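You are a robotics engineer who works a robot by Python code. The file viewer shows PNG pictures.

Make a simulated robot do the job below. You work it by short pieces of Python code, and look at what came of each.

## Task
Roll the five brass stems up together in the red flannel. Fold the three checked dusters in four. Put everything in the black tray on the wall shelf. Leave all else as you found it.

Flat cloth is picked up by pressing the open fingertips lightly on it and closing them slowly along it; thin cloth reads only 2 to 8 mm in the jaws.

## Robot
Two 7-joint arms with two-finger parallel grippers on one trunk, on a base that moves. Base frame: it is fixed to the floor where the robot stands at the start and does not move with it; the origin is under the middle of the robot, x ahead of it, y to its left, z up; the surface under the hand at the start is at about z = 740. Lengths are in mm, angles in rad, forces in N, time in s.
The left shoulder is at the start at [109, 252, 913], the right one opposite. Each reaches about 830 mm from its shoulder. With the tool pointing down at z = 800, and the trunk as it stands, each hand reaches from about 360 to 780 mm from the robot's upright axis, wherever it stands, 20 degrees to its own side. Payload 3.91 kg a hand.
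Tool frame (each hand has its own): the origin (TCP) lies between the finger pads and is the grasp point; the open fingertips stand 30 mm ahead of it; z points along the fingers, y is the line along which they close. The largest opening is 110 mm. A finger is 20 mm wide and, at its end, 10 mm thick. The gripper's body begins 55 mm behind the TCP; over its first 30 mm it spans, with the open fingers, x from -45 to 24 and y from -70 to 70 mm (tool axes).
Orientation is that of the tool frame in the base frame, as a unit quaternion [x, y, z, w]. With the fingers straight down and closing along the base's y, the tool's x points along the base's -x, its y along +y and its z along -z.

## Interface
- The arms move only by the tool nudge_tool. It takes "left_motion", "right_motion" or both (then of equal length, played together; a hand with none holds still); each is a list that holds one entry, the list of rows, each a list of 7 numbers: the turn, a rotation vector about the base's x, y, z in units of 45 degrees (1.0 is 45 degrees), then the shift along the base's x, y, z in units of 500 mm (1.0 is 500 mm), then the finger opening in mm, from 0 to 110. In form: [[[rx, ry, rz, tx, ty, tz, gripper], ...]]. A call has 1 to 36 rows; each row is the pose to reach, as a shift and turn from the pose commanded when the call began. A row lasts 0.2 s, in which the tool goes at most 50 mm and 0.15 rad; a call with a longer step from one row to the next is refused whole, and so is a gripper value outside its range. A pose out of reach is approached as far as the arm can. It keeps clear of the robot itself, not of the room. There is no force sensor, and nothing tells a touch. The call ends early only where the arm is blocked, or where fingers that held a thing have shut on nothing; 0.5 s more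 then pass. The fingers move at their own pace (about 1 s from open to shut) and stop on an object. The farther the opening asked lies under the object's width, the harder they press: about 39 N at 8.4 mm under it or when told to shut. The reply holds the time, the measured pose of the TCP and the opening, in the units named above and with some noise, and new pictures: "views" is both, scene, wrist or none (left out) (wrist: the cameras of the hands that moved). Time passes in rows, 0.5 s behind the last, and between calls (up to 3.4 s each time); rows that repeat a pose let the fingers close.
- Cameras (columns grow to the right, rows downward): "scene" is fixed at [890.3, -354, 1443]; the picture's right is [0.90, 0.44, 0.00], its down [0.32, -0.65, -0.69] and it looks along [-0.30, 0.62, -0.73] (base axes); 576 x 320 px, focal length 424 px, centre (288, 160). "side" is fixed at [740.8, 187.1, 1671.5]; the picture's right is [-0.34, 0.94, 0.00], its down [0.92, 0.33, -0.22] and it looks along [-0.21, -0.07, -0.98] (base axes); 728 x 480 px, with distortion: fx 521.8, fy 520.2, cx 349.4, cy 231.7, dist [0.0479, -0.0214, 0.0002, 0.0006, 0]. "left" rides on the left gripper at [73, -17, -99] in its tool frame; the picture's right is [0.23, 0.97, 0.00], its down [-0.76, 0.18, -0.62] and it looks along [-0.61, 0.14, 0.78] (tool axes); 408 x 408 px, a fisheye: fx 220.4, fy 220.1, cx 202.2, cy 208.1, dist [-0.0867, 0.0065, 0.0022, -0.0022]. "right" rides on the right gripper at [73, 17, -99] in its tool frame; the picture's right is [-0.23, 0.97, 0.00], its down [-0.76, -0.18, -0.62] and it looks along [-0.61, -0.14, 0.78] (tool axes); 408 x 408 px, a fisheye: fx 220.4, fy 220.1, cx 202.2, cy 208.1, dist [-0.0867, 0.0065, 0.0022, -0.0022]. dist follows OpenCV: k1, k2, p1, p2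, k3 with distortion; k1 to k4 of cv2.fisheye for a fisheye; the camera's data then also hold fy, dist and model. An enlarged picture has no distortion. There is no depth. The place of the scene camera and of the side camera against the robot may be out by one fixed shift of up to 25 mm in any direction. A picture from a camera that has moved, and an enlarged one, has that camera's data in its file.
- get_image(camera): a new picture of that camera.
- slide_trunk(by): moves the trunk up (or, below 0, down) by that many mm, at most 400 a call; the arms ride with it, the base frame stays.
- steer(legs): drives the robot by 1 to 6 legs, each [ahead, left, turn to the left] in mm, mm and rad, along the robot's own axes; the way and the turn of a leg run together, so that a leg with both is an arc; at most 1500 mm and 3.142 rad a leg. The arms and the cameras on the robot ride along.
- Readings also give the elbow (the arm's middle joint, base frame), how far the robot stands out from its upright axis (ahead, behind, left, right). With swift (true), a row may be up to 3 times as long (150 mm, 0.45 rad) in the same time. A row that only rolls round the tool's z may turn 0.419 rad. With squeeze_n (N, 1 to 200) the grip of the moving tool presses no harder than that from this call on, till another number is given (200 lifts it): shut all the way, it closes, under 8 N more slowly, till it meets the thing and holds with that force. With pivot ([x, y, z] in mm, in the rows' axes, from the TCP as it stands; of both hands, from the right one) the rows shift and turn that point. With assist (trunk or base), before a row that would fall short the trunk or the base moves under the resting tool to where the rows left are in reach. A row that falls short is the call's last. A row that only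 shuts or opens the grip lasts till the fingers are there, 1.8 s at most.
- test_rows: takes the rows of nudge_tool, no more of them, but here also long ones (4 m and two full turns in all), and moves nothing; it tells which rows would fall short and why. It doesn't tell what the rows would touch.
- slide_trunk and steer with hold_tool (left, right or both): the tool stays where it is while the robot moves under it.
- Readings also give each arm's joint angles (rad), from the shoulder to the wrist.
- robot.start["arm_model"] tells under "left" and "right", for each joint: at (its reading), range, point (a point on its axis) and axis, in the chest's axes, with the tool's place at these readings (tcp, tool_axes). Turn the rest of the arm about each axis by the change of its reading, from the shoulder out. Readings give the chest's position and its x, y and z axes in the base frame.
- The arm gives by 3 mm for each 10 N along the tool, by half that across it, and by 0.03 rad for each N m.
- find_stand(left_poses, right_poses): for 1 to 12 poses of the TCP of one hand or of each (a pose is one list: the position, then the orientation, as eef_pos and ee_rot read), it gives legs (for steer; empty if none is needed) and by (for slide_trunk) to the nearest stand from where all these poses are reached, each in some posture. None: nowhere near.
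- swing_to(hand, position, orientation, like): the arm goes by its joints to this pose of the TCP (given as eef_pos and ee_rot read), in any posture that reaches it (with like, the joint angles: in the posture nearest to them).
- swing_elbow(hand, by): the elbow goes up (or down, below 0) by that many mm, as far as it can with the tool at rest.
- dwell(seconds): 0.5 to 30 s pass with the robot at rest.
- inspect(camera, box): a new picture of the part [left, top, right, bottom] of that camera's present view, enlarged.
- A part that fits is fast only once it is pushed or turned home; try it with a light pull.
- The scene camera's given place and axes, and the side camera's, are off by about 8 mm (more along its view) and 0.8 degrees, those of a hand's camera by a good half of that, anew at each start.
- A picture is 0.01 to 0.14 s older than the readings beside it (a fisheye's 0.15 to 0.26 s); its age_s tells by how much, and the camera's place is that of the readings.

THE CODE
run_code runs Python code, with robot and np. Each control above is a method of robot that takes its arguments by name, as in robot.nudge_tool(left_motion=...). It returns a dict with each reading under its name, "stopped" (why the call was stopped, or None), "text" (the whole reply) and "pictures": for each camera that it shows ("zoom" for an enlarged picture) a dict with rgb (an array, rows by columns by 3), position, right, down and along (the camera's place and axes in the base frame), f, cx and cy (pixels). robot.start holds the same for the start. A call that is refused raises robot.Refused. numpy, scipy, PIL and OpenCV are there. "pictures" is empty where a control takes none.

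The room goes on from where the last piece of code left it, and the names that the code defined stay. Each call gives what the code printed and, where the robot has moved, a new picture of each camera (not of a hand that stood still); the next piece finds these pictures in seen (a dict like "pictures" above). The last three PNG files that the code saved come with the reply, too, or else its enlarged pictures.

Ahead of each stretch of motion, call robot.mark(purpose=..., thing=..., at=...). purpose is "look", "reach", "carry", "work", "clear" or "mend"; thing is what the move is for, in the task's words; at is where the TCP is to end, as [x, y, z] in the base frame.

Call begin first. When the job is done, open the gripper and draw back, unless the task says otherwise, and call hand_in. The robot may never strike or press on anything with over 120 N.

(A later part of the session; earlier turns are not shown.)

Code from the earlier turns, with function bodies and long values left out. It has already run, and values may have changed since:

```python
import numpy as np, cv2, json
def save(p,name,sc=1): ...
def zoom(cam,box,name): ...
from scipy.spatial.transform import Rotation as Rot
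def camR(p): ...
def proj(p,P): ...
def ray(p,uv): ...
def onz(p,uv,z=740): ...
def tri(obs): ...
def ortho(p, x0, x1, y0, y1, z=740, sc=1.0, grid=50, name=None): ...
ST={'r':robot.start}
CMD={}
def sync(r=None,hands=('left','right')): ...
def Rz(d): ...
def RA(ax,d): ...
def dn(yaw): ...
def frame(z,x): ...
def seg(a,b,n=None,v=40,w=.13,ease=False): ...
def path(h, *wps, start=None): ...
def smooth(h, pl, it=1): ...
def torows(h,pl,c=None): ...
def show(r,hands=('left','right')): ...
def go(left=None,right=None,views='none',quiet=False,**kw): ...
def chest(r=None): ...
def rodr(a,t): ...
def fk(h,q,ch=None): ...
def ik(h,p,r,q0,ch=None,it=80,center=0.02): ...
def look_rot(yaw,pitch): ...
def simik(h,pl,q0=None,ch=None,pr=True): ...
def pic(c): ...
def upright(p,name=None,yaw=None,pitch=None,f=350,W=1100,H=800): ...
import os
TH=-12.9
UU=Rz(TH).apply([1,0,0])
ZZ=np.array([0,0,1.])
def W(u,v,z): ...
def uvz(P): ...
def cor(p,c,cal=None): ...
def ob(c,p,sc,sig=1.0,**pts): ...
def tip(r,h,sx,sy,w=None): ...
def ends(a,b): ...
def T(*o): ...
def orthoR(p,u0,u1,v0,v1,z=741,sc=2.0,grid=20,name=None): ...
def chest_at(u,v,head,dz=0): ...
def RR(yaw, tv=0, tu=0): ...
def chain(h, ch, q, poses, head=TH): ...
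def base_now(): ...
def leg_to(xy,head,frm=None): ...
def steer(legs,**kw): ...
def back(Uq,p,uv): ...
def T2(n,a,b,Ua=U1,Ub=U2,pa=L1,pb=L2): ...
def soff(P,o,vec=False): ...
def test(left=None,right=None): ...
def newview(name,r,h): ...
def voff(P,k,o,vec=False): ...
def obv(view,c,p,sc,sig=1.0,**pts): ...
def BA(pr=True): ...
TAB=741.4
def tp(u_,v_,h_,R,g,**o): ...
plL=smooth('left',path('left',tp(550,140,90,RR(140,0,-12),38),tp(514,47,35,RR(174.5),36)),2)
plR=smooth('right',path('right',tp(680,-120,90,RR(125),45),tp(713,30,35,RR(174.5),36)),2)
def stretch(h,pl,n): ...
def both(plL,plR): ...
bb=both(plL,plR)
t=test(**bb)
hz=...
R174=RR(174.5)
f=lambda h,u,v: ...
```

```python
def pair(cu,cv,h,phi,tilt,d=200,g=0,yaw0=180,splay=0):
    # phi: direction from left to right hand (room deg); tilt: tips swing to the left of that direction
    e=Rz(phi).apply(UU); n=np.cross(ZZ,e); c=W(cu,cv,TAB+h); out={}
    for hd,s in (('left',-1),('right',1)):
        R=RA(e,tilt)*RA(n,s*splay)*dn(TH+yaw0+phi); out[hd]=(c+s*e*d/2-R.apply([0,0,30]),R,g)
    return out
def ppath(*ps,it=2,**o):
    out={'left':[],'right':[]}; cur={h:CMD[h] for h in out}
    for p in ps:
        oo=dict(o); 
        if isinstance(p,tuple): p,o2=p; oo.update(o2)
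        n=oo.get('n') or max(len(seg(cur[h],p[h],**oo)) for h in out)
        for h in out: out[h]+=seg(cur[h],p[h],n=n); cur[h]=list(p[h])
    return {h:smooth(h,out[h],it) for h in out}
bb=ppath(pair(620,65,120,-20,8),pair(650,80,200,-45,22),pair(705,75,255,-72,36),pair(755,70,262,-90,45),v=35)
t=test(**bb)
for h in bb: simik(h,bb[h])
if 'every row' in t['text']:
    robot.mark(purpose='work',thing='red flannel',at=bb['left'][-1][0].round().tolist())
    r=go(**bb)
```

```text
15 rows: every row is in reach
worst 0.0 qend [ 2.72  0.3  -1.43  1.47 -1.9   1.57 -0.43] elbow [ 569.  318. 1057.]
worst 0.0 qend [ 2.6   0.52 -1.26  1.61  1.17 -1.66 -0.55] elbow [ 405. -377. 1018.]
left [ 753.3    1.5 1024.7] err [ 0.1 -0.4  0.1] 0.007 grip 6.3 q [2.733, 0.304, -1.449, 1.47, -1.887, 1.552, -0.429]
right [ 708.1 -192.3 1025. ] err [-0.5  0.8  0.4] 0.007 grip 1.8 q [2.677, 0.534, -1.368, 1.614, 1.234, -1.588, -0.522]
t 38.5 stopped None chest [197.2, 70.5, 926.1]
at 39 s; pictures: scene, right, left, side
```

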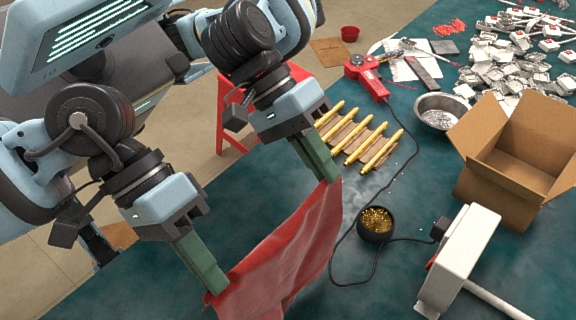

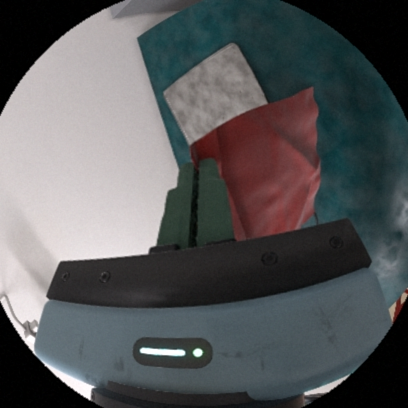

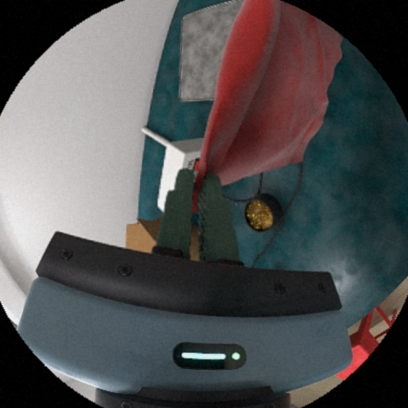

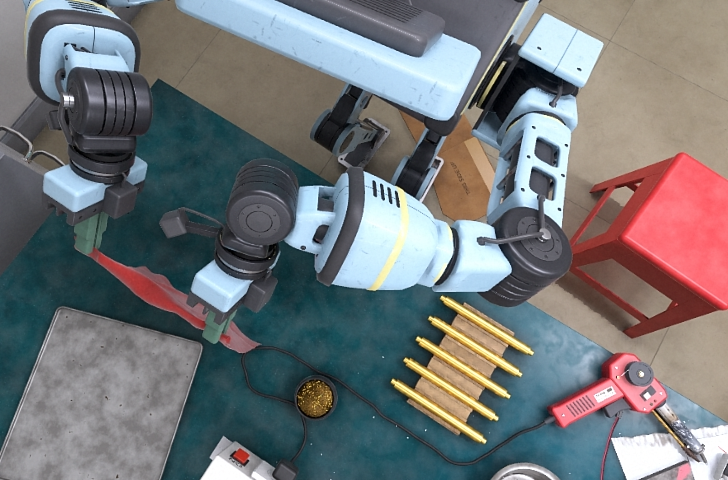

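```python
bb=ppath(pair(745,62,230,-90,45),pair(712,60,200,-90,45),pair(630,60,125,-90,42),pair(555,60,52,-90,36),pair(520,60,14,-90,28),v=26,it=1)
t=test(**bb)
if 'every row' in t['text']:
    robot.mark(purpose='carry',thing='red flannel',at=bb['left'][-1][0].round().tolist())
    r=go(**bb)
    A=zoom('side',[160,170,370,370],'a.png')
    orthoR(cor(A,'side'),440,820,-100,240,z=TAB+1,sc=2.5,name='a.png')
```

```text
15 rows: right hand would fall short: row 14, 15 (row 14: joint 4 at its end (1 is at the shoulder); short by 9.0 mm and 0.017 rad; the last pose is in reach with the trunk moved by 50.0 mm; with assist the robot looks for a place from which the rows are in reach)
at 42 s; pictures: scene, side
```

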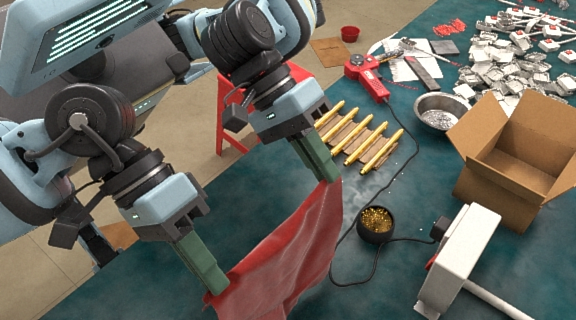

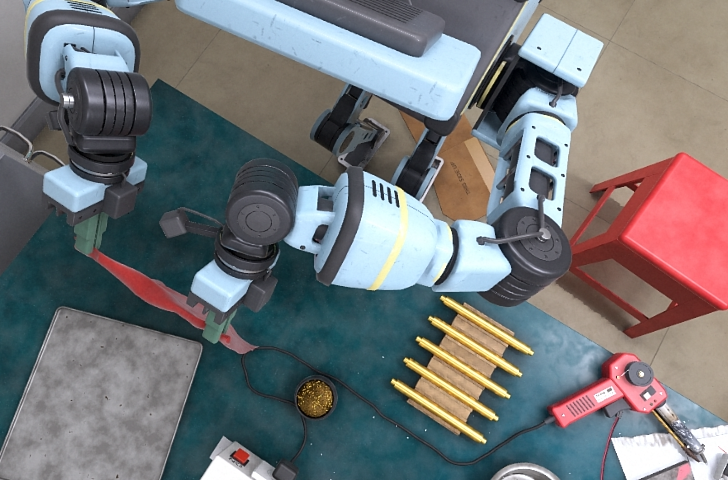

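```python
bb=ppath(pair(745,62,230,-90,45),pair(712,60,200,-90,42),pair(630,60,125,-90,32),pair(555,60,52,-90,20),pair(520,60,9,-90,10),v=26,it=1)
t=test(**bb)
if 'every row' in t['text']:
    robot.mark(purpose='carry',thing='red flannel',at=bb['left'][-1][0].round().tolist())
    r=go(**bb)
    A=zoom('side',[160,170,370,370],'a.png')
    orthoR(cor(A,'side'),440,820,-100,240,z=TAB+1,sc=2.5,name='a.png')
```

```text
15 rows: every row is in reach
left [537.3  40.4 779.6] err [-0.2 -0.6 -0.3] 0.004 grip 6.6 q [2.386, 0.396, -1.504, 2.142, -1.6, 1.632, 0.166]
right [ 492.5 -153.8  779.6] err [-0.4  0.1 -0.3] 0.002 grip 1.8 q [2.347, 0.764, -1.456, 2.328, 1.545, -1.655, -0.005]
t 45.1 stopped None chest [197.0, 70.6, 927.4]
at 45 s; pictures: scene, right, left, side, a.png
```

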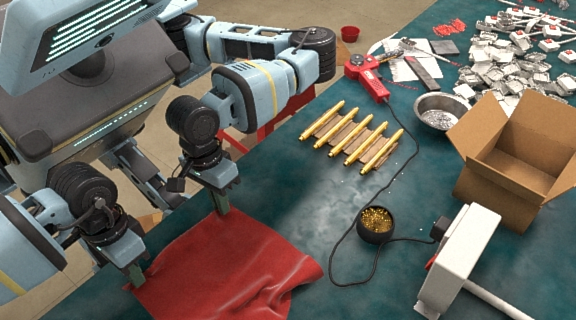

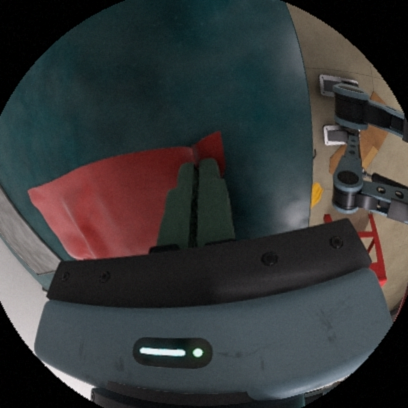

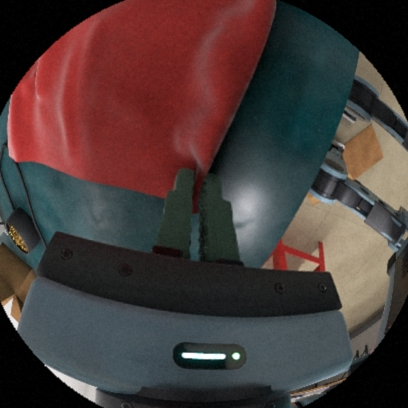

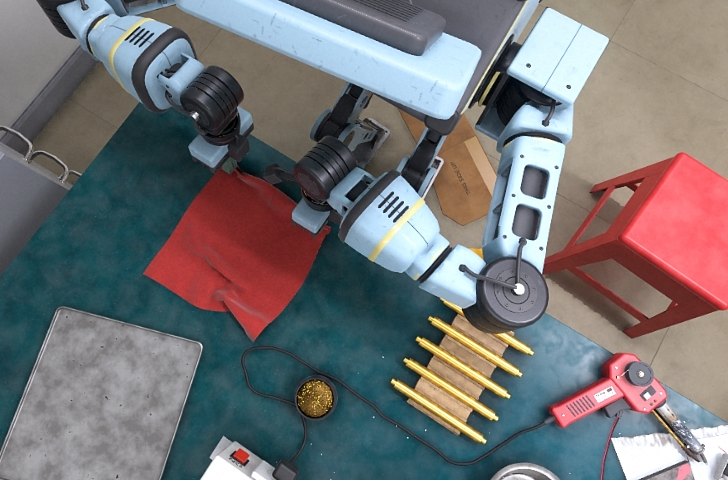

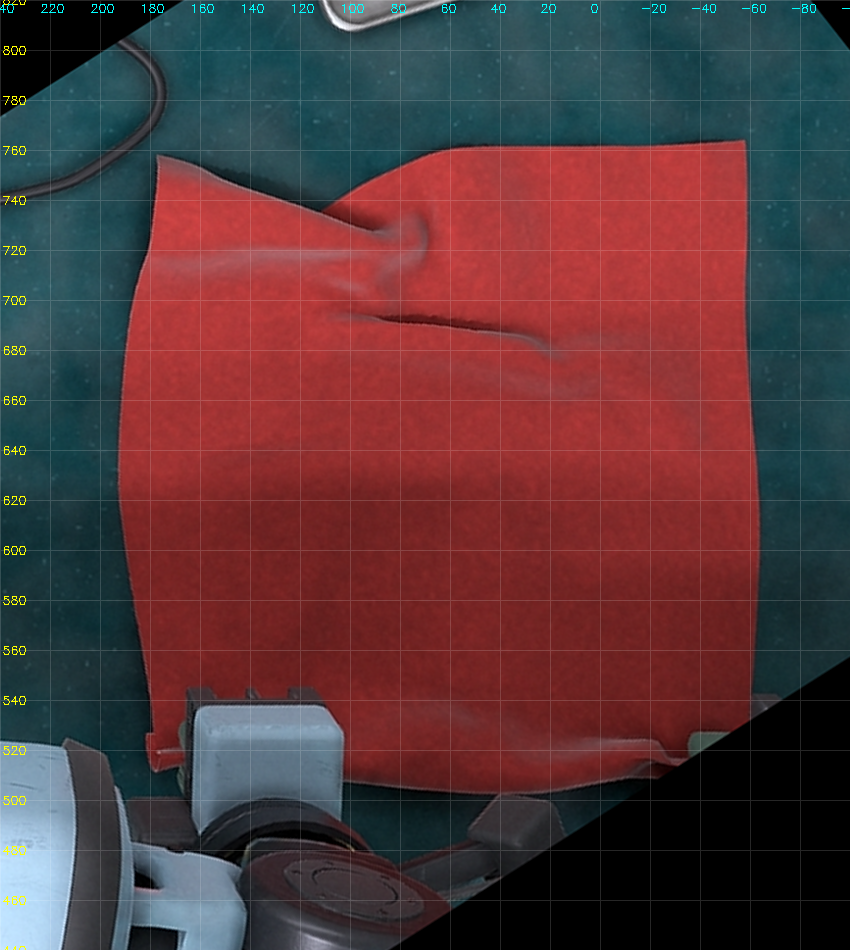

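```python
robot.mark(purpose='clear',thing='red flannel',at=W(500,160,830).round().tolist())
bb=ppath((pair(503,60,6,-90,6),dict(n=2)),(pair(503,60,6,-90,6,g=36),dict(n=1)),(pair(498,60,60,-90,4,g=36),dict(n=2)),it=0)
r=go(**bb)
A=zoom('side',[160,170,370,370],'a.png')
orthoR(cor(A,'side'),440,820,-100,240,z=TAB+1,sc=2.5,name='a.png')
B=zoom('scene',[110,170,350,320],'b.png'); save(B,'b.png',2)
```

```text
left [519.2  45.4 831.6] err [0.1 0.1 0.3] 0.003 grip 35.4 q [2.464, 0.387, -1.405, 2.094, -1.37, 1.695, 0.148]
right [ 474.6 -149.4  831.3] err [ 0.1  0.3 -0. ] 0.006 grip 36.0 q [2.431, 0.742, -1.354, 2.276, 1.796, -1.74, -0.007]
t 46.8 stopped None chest [197.2, 70.7, 926.6]
at 47 s; pictures: scene, right, left, side, a.png, b.png
```

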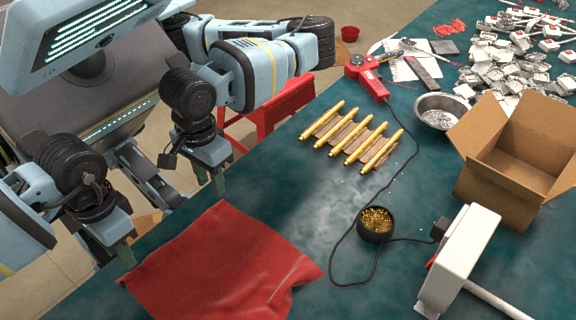

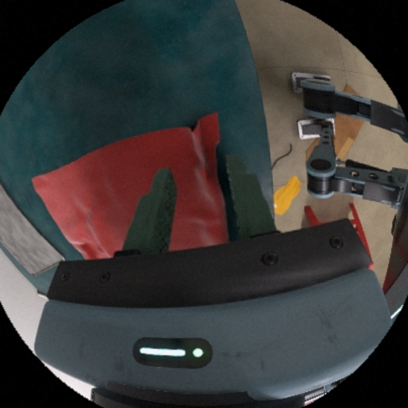

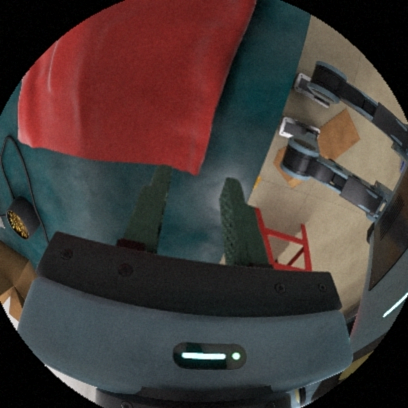

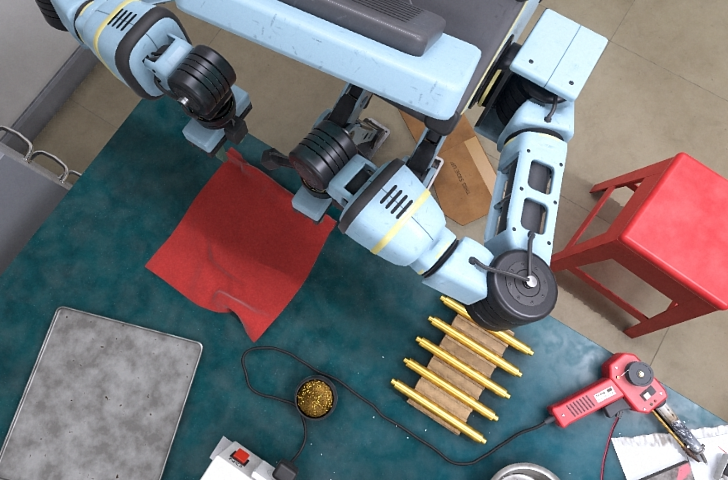

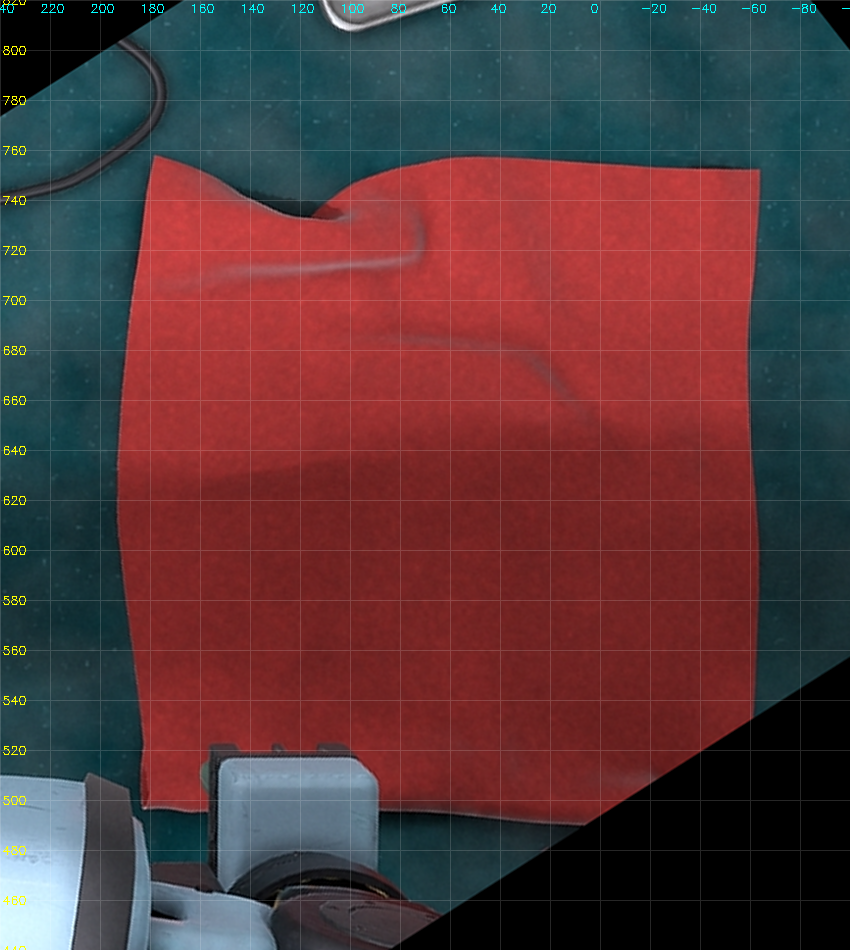

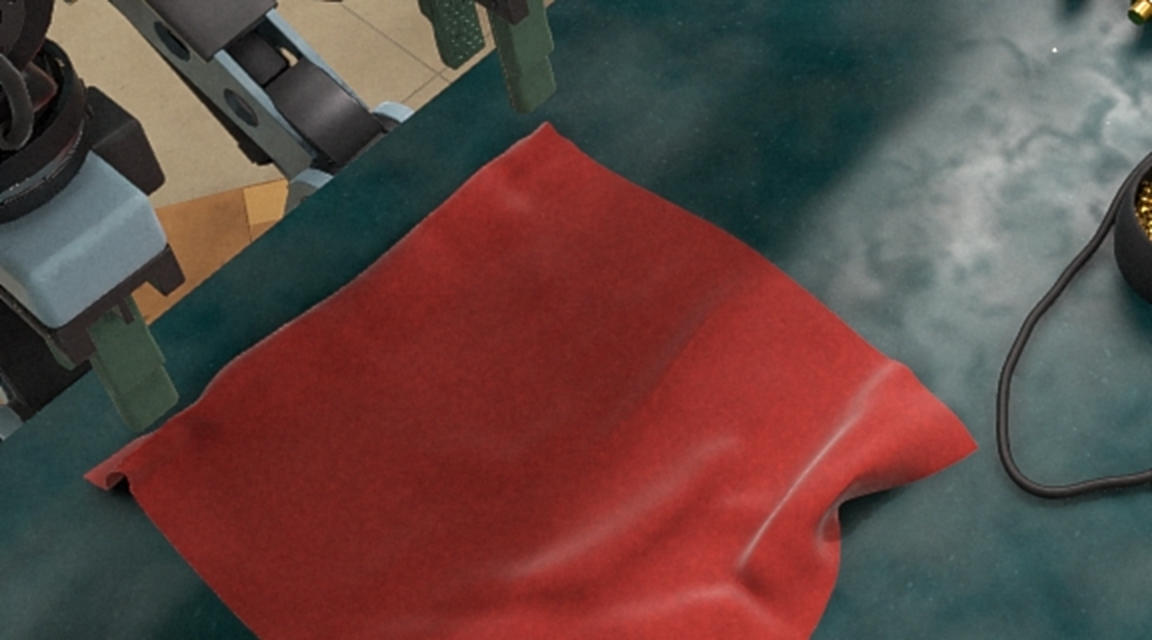

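```python
a=zoom('left',[110,10,280,190],'a.png'); b=zoom('right',[130,95,270,255],'b.png'); c=zoom('scene',[110,190,240,300],'c.png')
save(a,'a.png',2);save(b,'b.png',2);save(c,'c.png',2)
```

```text
at 47 s; pictures: a.png, b.png, c.png
```

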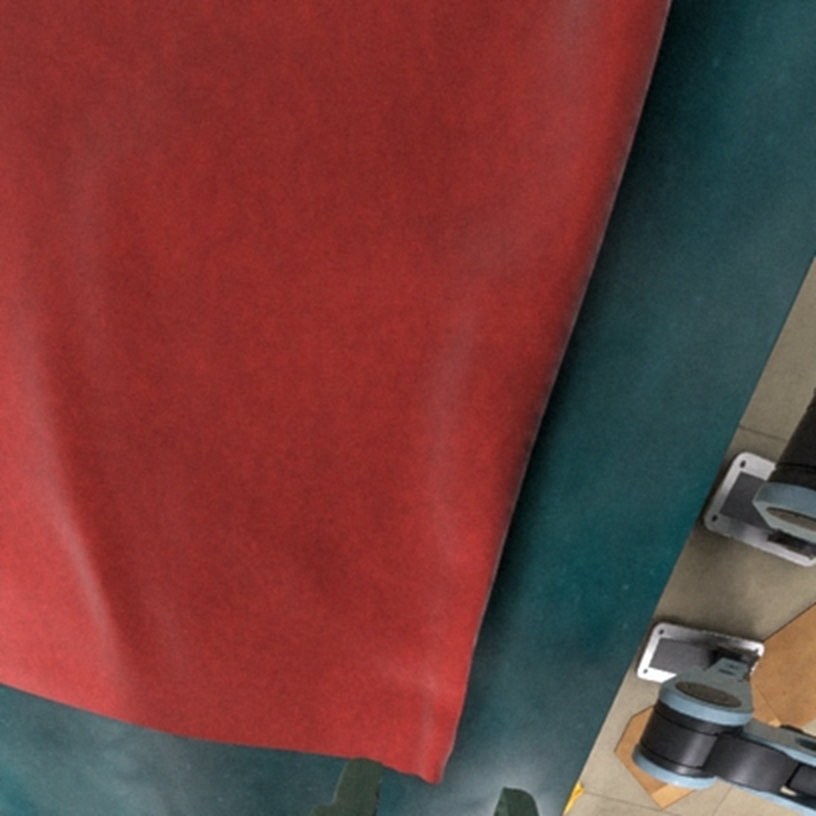

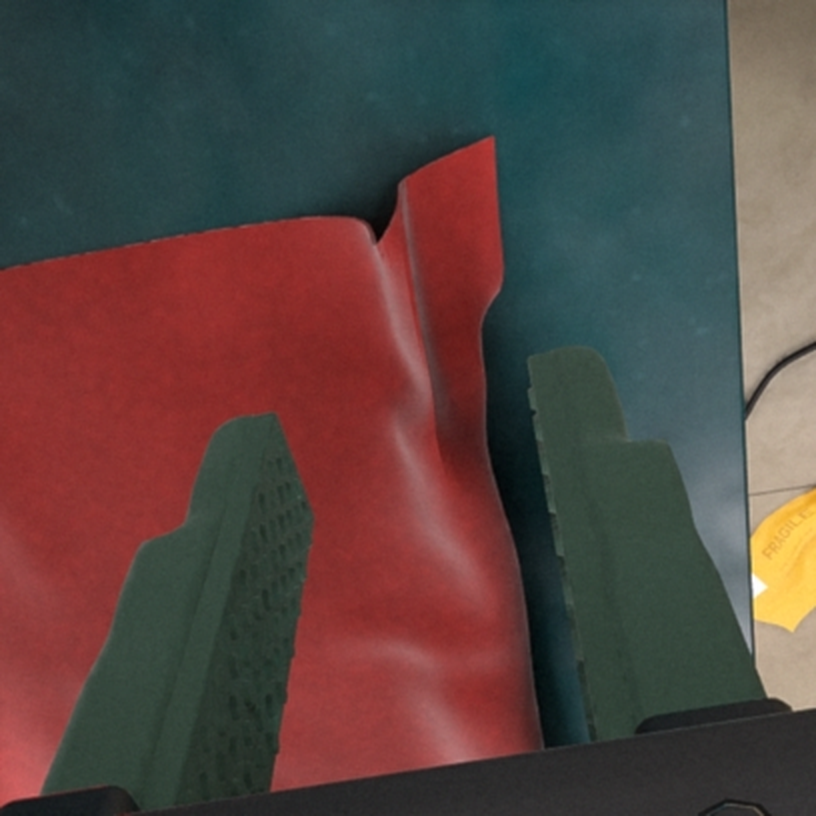

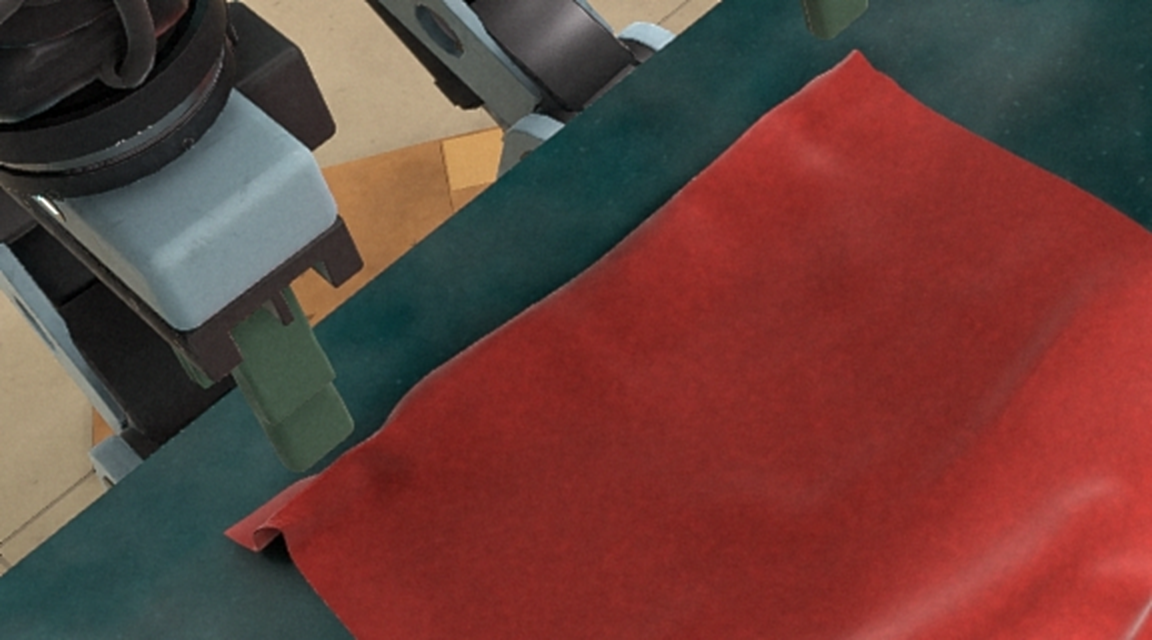

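```python
plL=smooth('left',path('left',tp(510,330,85,RR(90),30),tp(517.5,502,55,RR(90.5),28)),2)
plR=smooth('right',path('right',tp(600,-160,75,RR(75,0,22),70)),1)
bb=both(plL,plR); t=test(**bb)
if 'every row' in t['text']:
    robot.mark(purpose='reach',thing='brass stem',at=plL[-1][0].round().tolist())
    r=go(**bb)
    C8=hz('left',W(545,495,758),100,'b.png',2.5); R_C8=ST['r']
    orthoR(cor(C8,'left'),480,640,400,610,z=758.3,sc=4,grid=10,name='a.png')
```

```text
10 rows: every row is in reach
left [616.3 373.7 826.2] err [-0.2 -0.1 -0.2] 0.004 grip 29.4 q [2.347, 1.36, -1.309, 2.107, -1.382, 1.848, -0.798]
right [ 546.9 -301.1  844.1] err [ 0.3 -0.2 -0.1] 0.006 grip 69.9 q [2.29, 1.108, -1.257, 1.85, 1.943, -1.607, -0.49]
t 49.3 stopped None chest [197.5, 70.5, 925.5]
at 49 s; pictures: scene, right, left, side, b.png, a.png
```

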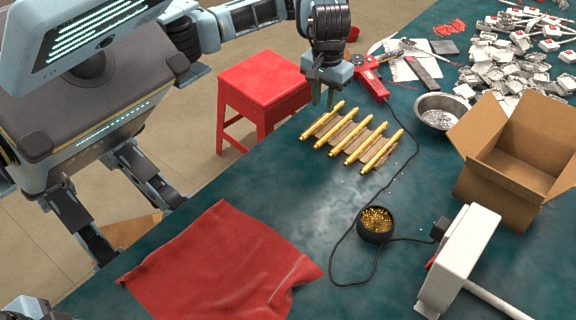

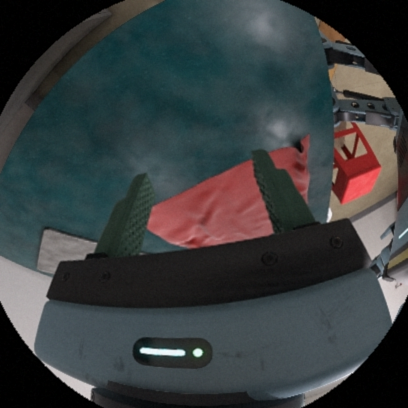

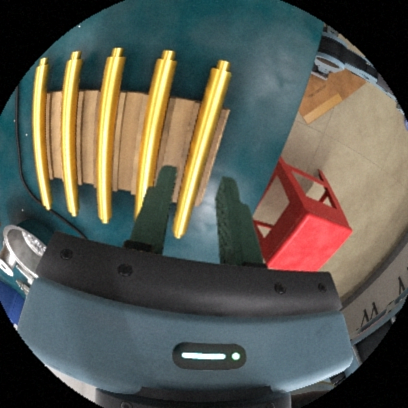

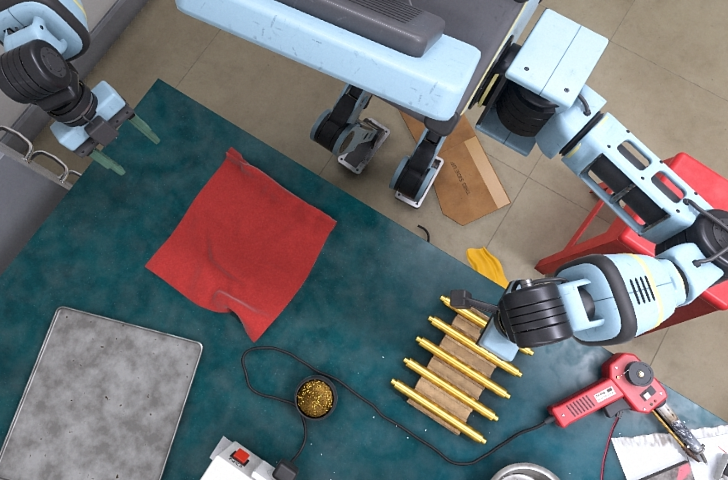

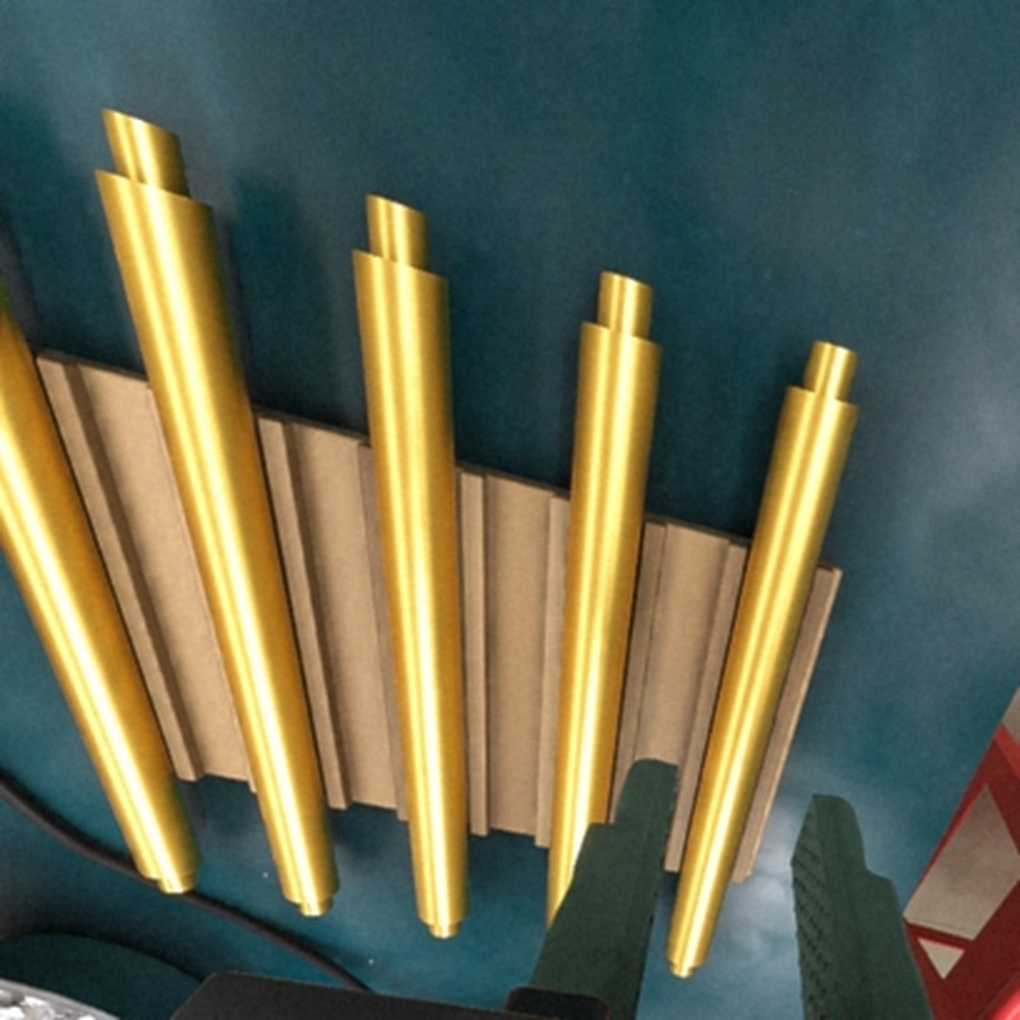

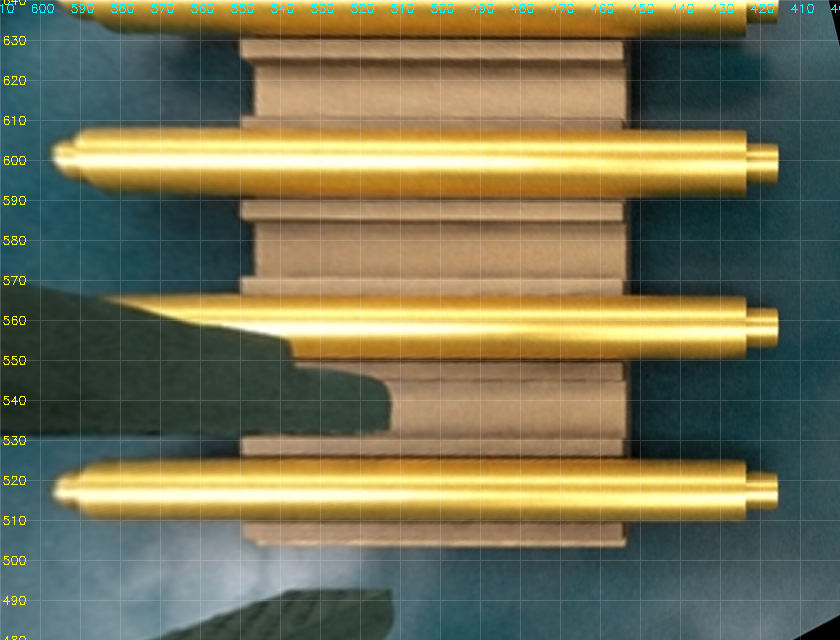

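```python
RS=RR(90.2)
robot.mark(purpose='reach',thing='brass stem',at=W(517.4,504.3,785).round().tolist())
r=go(left=path('left',tp(517.4,504.3,24,RS,24,n=1),tp(517.4,504.3,12.3,RS,24,n=2)))
print(uvz(r['left_eef_pos'])-[0,0,TAB+30])
B=zoom('scene',[285,85,375,165],'b.png'); save(B,'b.png',2)
```

```text
left [616.9 375.7 784. ] err [-0.  -0.4  0.3] 0.003 grip 23.4 q [2.257, 1.391, -1.344, 2.138, -1.461, 1.747, -0.817]
t 50.2 stopped None chest [197.7, 70.6, 925.5]
[517.45511211 503.94077722  12.6       ]
at 50 s; pictures: scene, left, side, b.png
```

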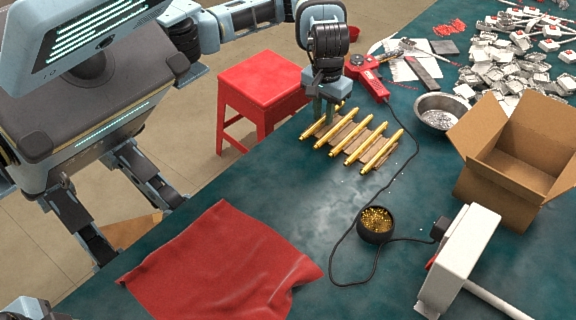

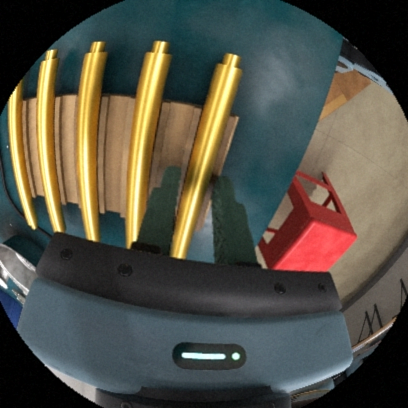

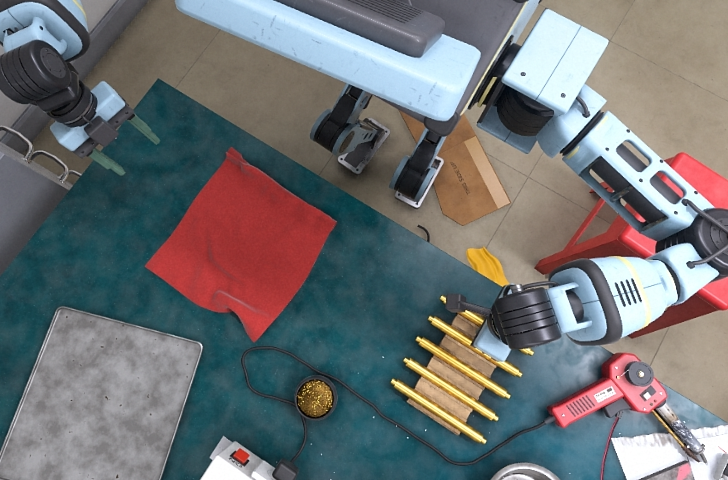

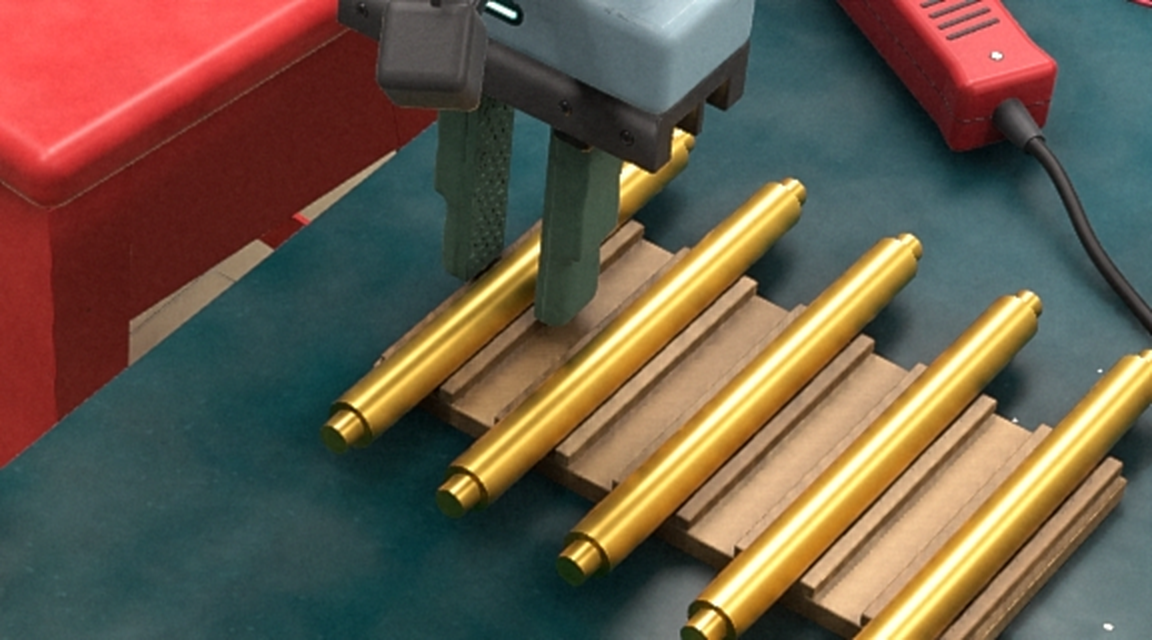

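```python
A=zoom('side',[135,135,345,350],'a.png'); orthoR(cor(A,'side'),440,820,-100,240,z=TAB+1,sc=2.5,name='a.png')
robot.mark(purpose='reach',thing='brass stem',at=W(517.4,504.3,783).round().tolist())
r=go(left=path('left',tp(517.4,504.3,11.9,RS,24,n=1),tp(517.4,504.3,11.9,RS,0,n=1)))
robot.mark(purpose='carry',thing='brass stem',at=W(645,62,795).round().tolist())
pl=smooth('left',path('left',tp(517.4,504.3,30,RS,0,n=1),tp(520,480,55,RS,0,n=1),tp(635,110,55,RR(90),0,v=45),tp(645,62,25,RR(90),0,n=2)),1)
r=go(left=pl)
C=hz('left',W(645,40,750),120,'b.png',2.5)
```

```text
left [617.2 375.5 783.9] err [ 0.3 -0.6  0.6] 0.002 grip 14.4 q [2.255, 1.393, -1.344, 2.14, -1.463, 1.745, -0.817]
t 50.9 stopped None chest [197.6, 70.5, 925.5]
left [642.1 -84.1 796.3] err [-0.5 -0.5 -0.1] 0.003 grip 14.4 q [2.363, 0.014, -1.464, 1.269, -1.52, 1.698, -0.312]
t 54.0 stopped None chest [197.2, 70.7, 926.6]
at 54 s; pictures: scene, left, side, a.png, b.png
```

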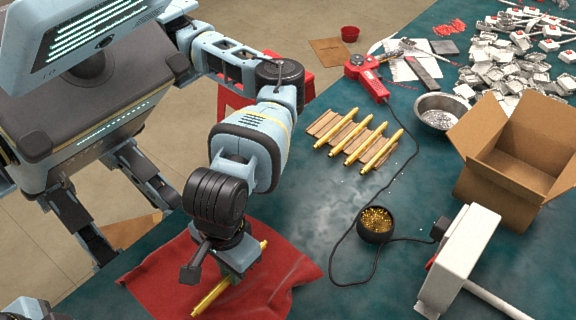

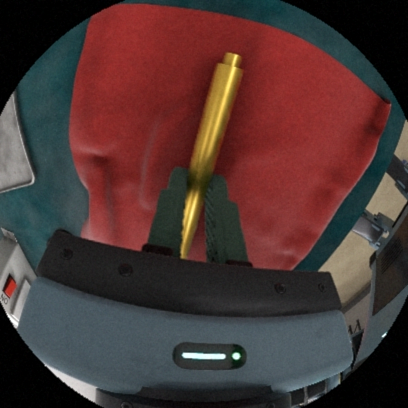

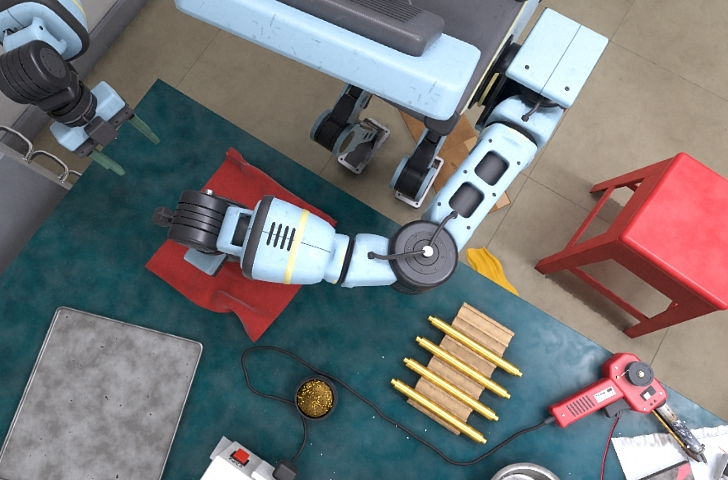

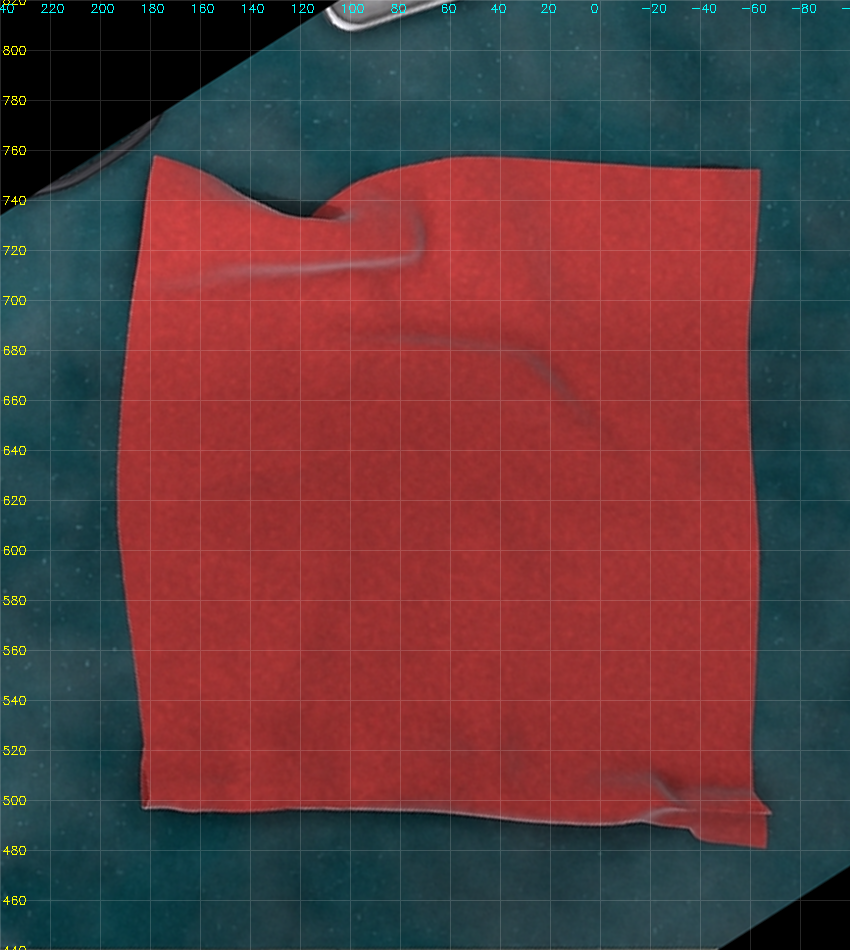

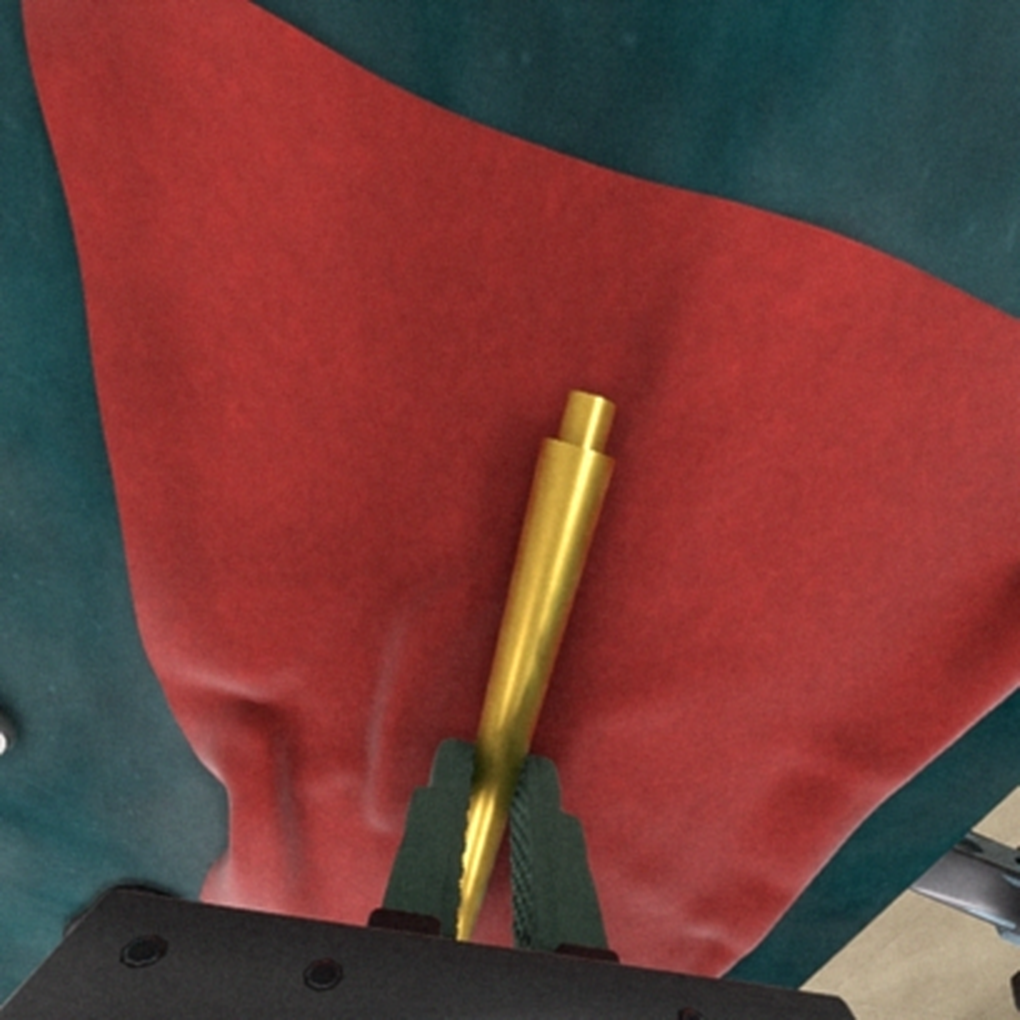

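```python
R90=RR(90)
robot.mark(purpose='carry',thing='brass stem',at=W(670,62,775).round().tolist())
r=go(left=path('left',tp(668,62,12,R90,0,n=1),tp(670,62,3.5,R90,0,n=2)))
print(uvz(r['left_eef_pos'])-[0,0,TAB+30])
```

```text
left [666.7 -89.9 776.6] err [-0.2 -0.8  1.7] 0.004 grip 14.4 q [2.335, -0.019, -1.487, 1.15, -1.552, 1.667, -0.403]
t 54.9 stopped None chest [196.9, 70.7, 926.7]
[669.9434736   61.20982099   5.2       ]
at 55 s; pictures: scene, left, side
```

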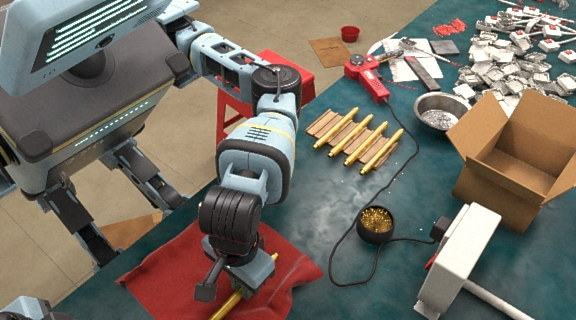

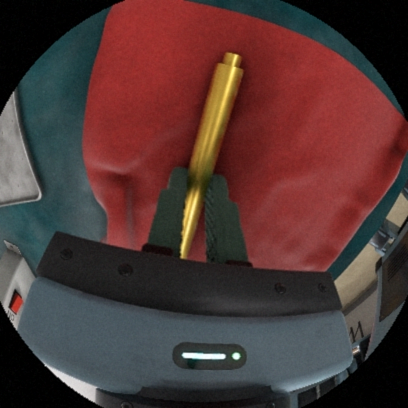

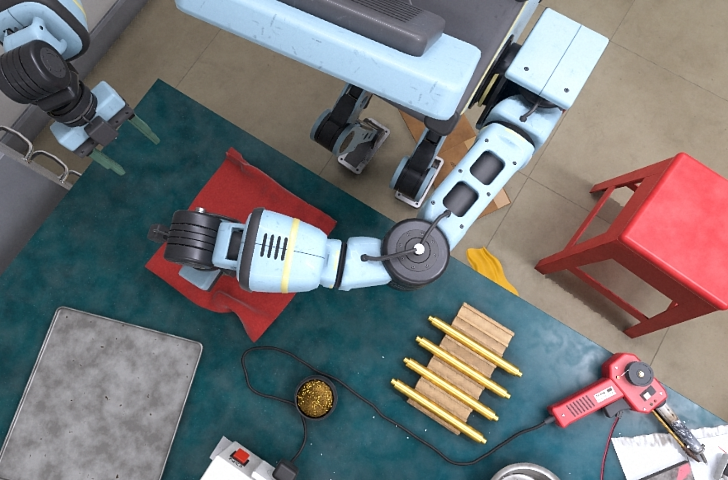

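```python
robot.mark(purpose='clear',thing='brass stem',at=W(670,70,815).round().tolist())
r=go(left=path('left',tp(670,62,4.5,R90,20,n=1),tp(670,62,4.5,R90,20,n=1),tp(670,62,22,R90,20,n=1),tp(668,75,45,R90,24,n=1)))
C=hz('left',W(665,30,750),110)
orthoR(cor(C,'left'),590,730,-50,170,z=TAB+8,sc=4,grid=10,name='a.png')
```

```text
left [667.8 -76.4 816.8] err [-0.1 -0.4  0.4] 0.004 grip 24.3 q [2.395, 0.014, -1.449, 1.176, -1.513, 1.728, -0.401]
t 56.1 stopped None chest [197.1, 70.6, 926.6]
at 56 s; pictures: scene, left, side, a.png
```

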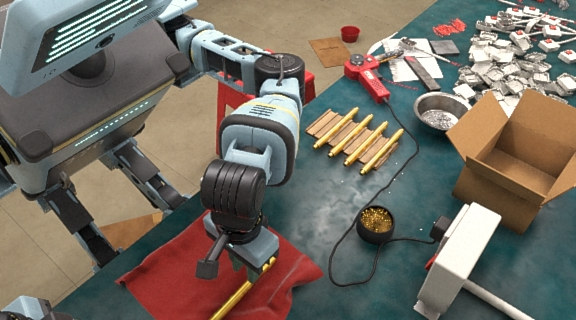

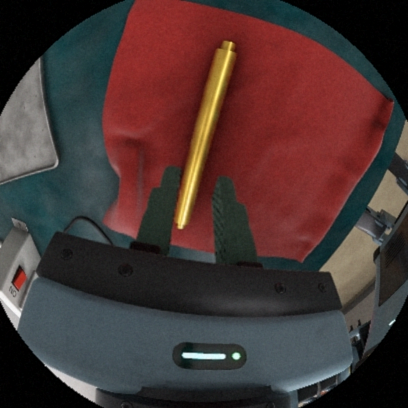

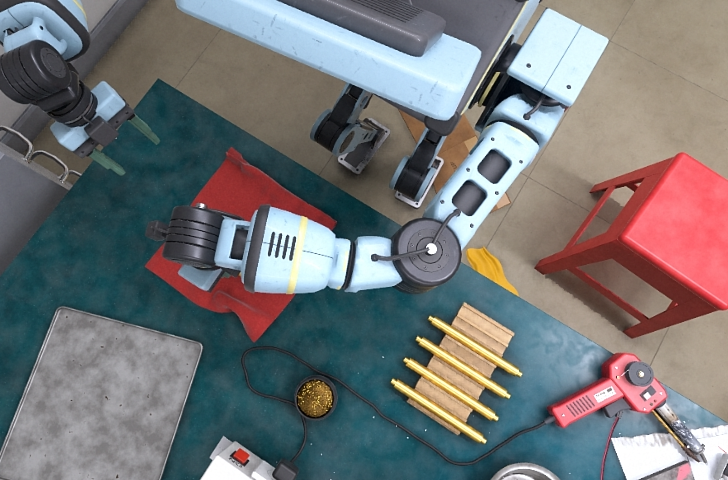

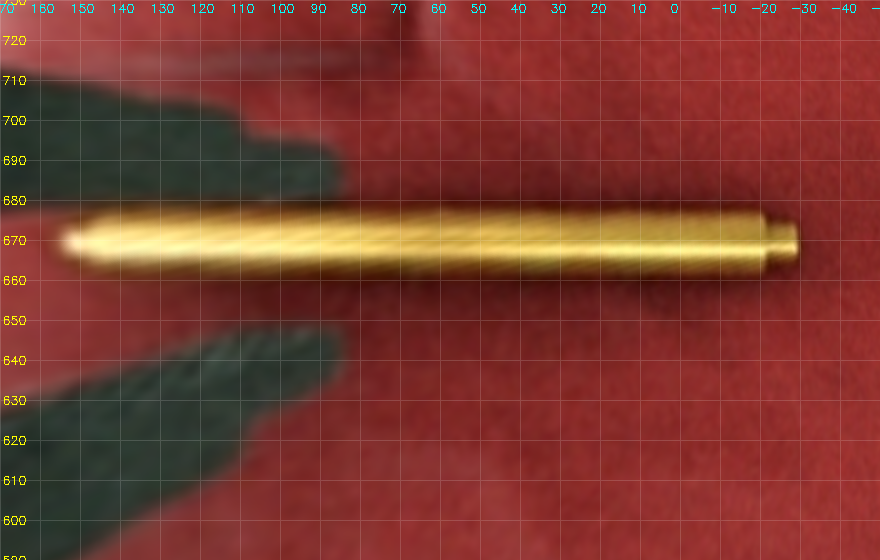

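```python
def fetch(i,hg=11.9):
    u=517.4+41.45*i
    robot.mark(purpose='reach',thing='brass stem',at=W(u,504.3,783).round().tolist())
    pl=smooth('left',path('left',tp(u+(CMD['left'][0]@UU-u)*.08,470,55,RS,24,v=45),tp(u,504.3,36,RS,24,n=1)),1)+[]
    pl+=path('left',tp(u,504.3,28,RS,24,n=1),tp(u,504.3,hg,RS,24,n=2),tp(u,504.3,hg,RS,24,n=1),tp(u,504.3,hg,RS,0,n=1),start=pl[-1])
    r=go(left=pl); return r
def lay(u_to,h=4.3,v=62):
    u=CMD['left'][0]@UU
    robot.mark(purpose='carry',thing='brass stem',at=W(u_to,v,776).round().tolist())
    pl=smooth('left',path('left',tp(u,504.3,30,RS,0,n=1),tp(u,480,55,RS,0,n=1),tp(u_to-(u_to-u)*.08,v+45,55,R90,0,v=45),tp(u_to,v,36,R90,0,n=2)),1)
    pl+=path('left',tp(u_to,v,20,R90,0,n=1),tp(u_to,v,h,R90,0,n=3),start=pl[-1])
    r=go(left=pl); print('  at',(uvz(r['left_eef_pos'])-[0,0,TAB+30]).round(1)); return r
def letgo(u,h=4.5,v=62):
    robot.mark(purpose='clear',thing='brass stem',at=W(u,v+13,815).round().tolist())
    return go(left=path('left',tp(u,v,h,R90,20,n=1),tp(u,v,h,R90,20,n=1),tp(u,v,24,R90,20,n=1),tp(u,v+13,45,R90,24,n=1)),quiet=True)
r=fetch(1)
if 13<r['left_grip_width']<16 and not r['stopped']:
    r=lay(639.7); letgo(639.7)
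    C=hz('left',W(650,30,750),110)
    orthoR(cor(C,'left'),590,730,-50,170,z=TAB+8,sc=4,grid=10,name='a.png')
```

```text
left [656.7 366.8 784.1] err [-0.6 -0.   0.8] 0.004 grip 14.4 q [2.258, 1.29, -1.356, 1.997, -1.497, 1.747, -0.864]
t 59.6 stopped None chest [197.4, 70.4, 925.4]
left [637.8 -82.9 776.7] err [ 0.4 -0.5  1. ] 0.003 grip 14.4 q [2.334, 0.024, -1.485, 1.306, -1.541, 1.669, -0.291]
t 63.3 stopped None chest [197.1, 70.7, 926.8]
  at [640.2  61.6   5.3]
at 65 s; pictures: scene, left, side, a.png
```

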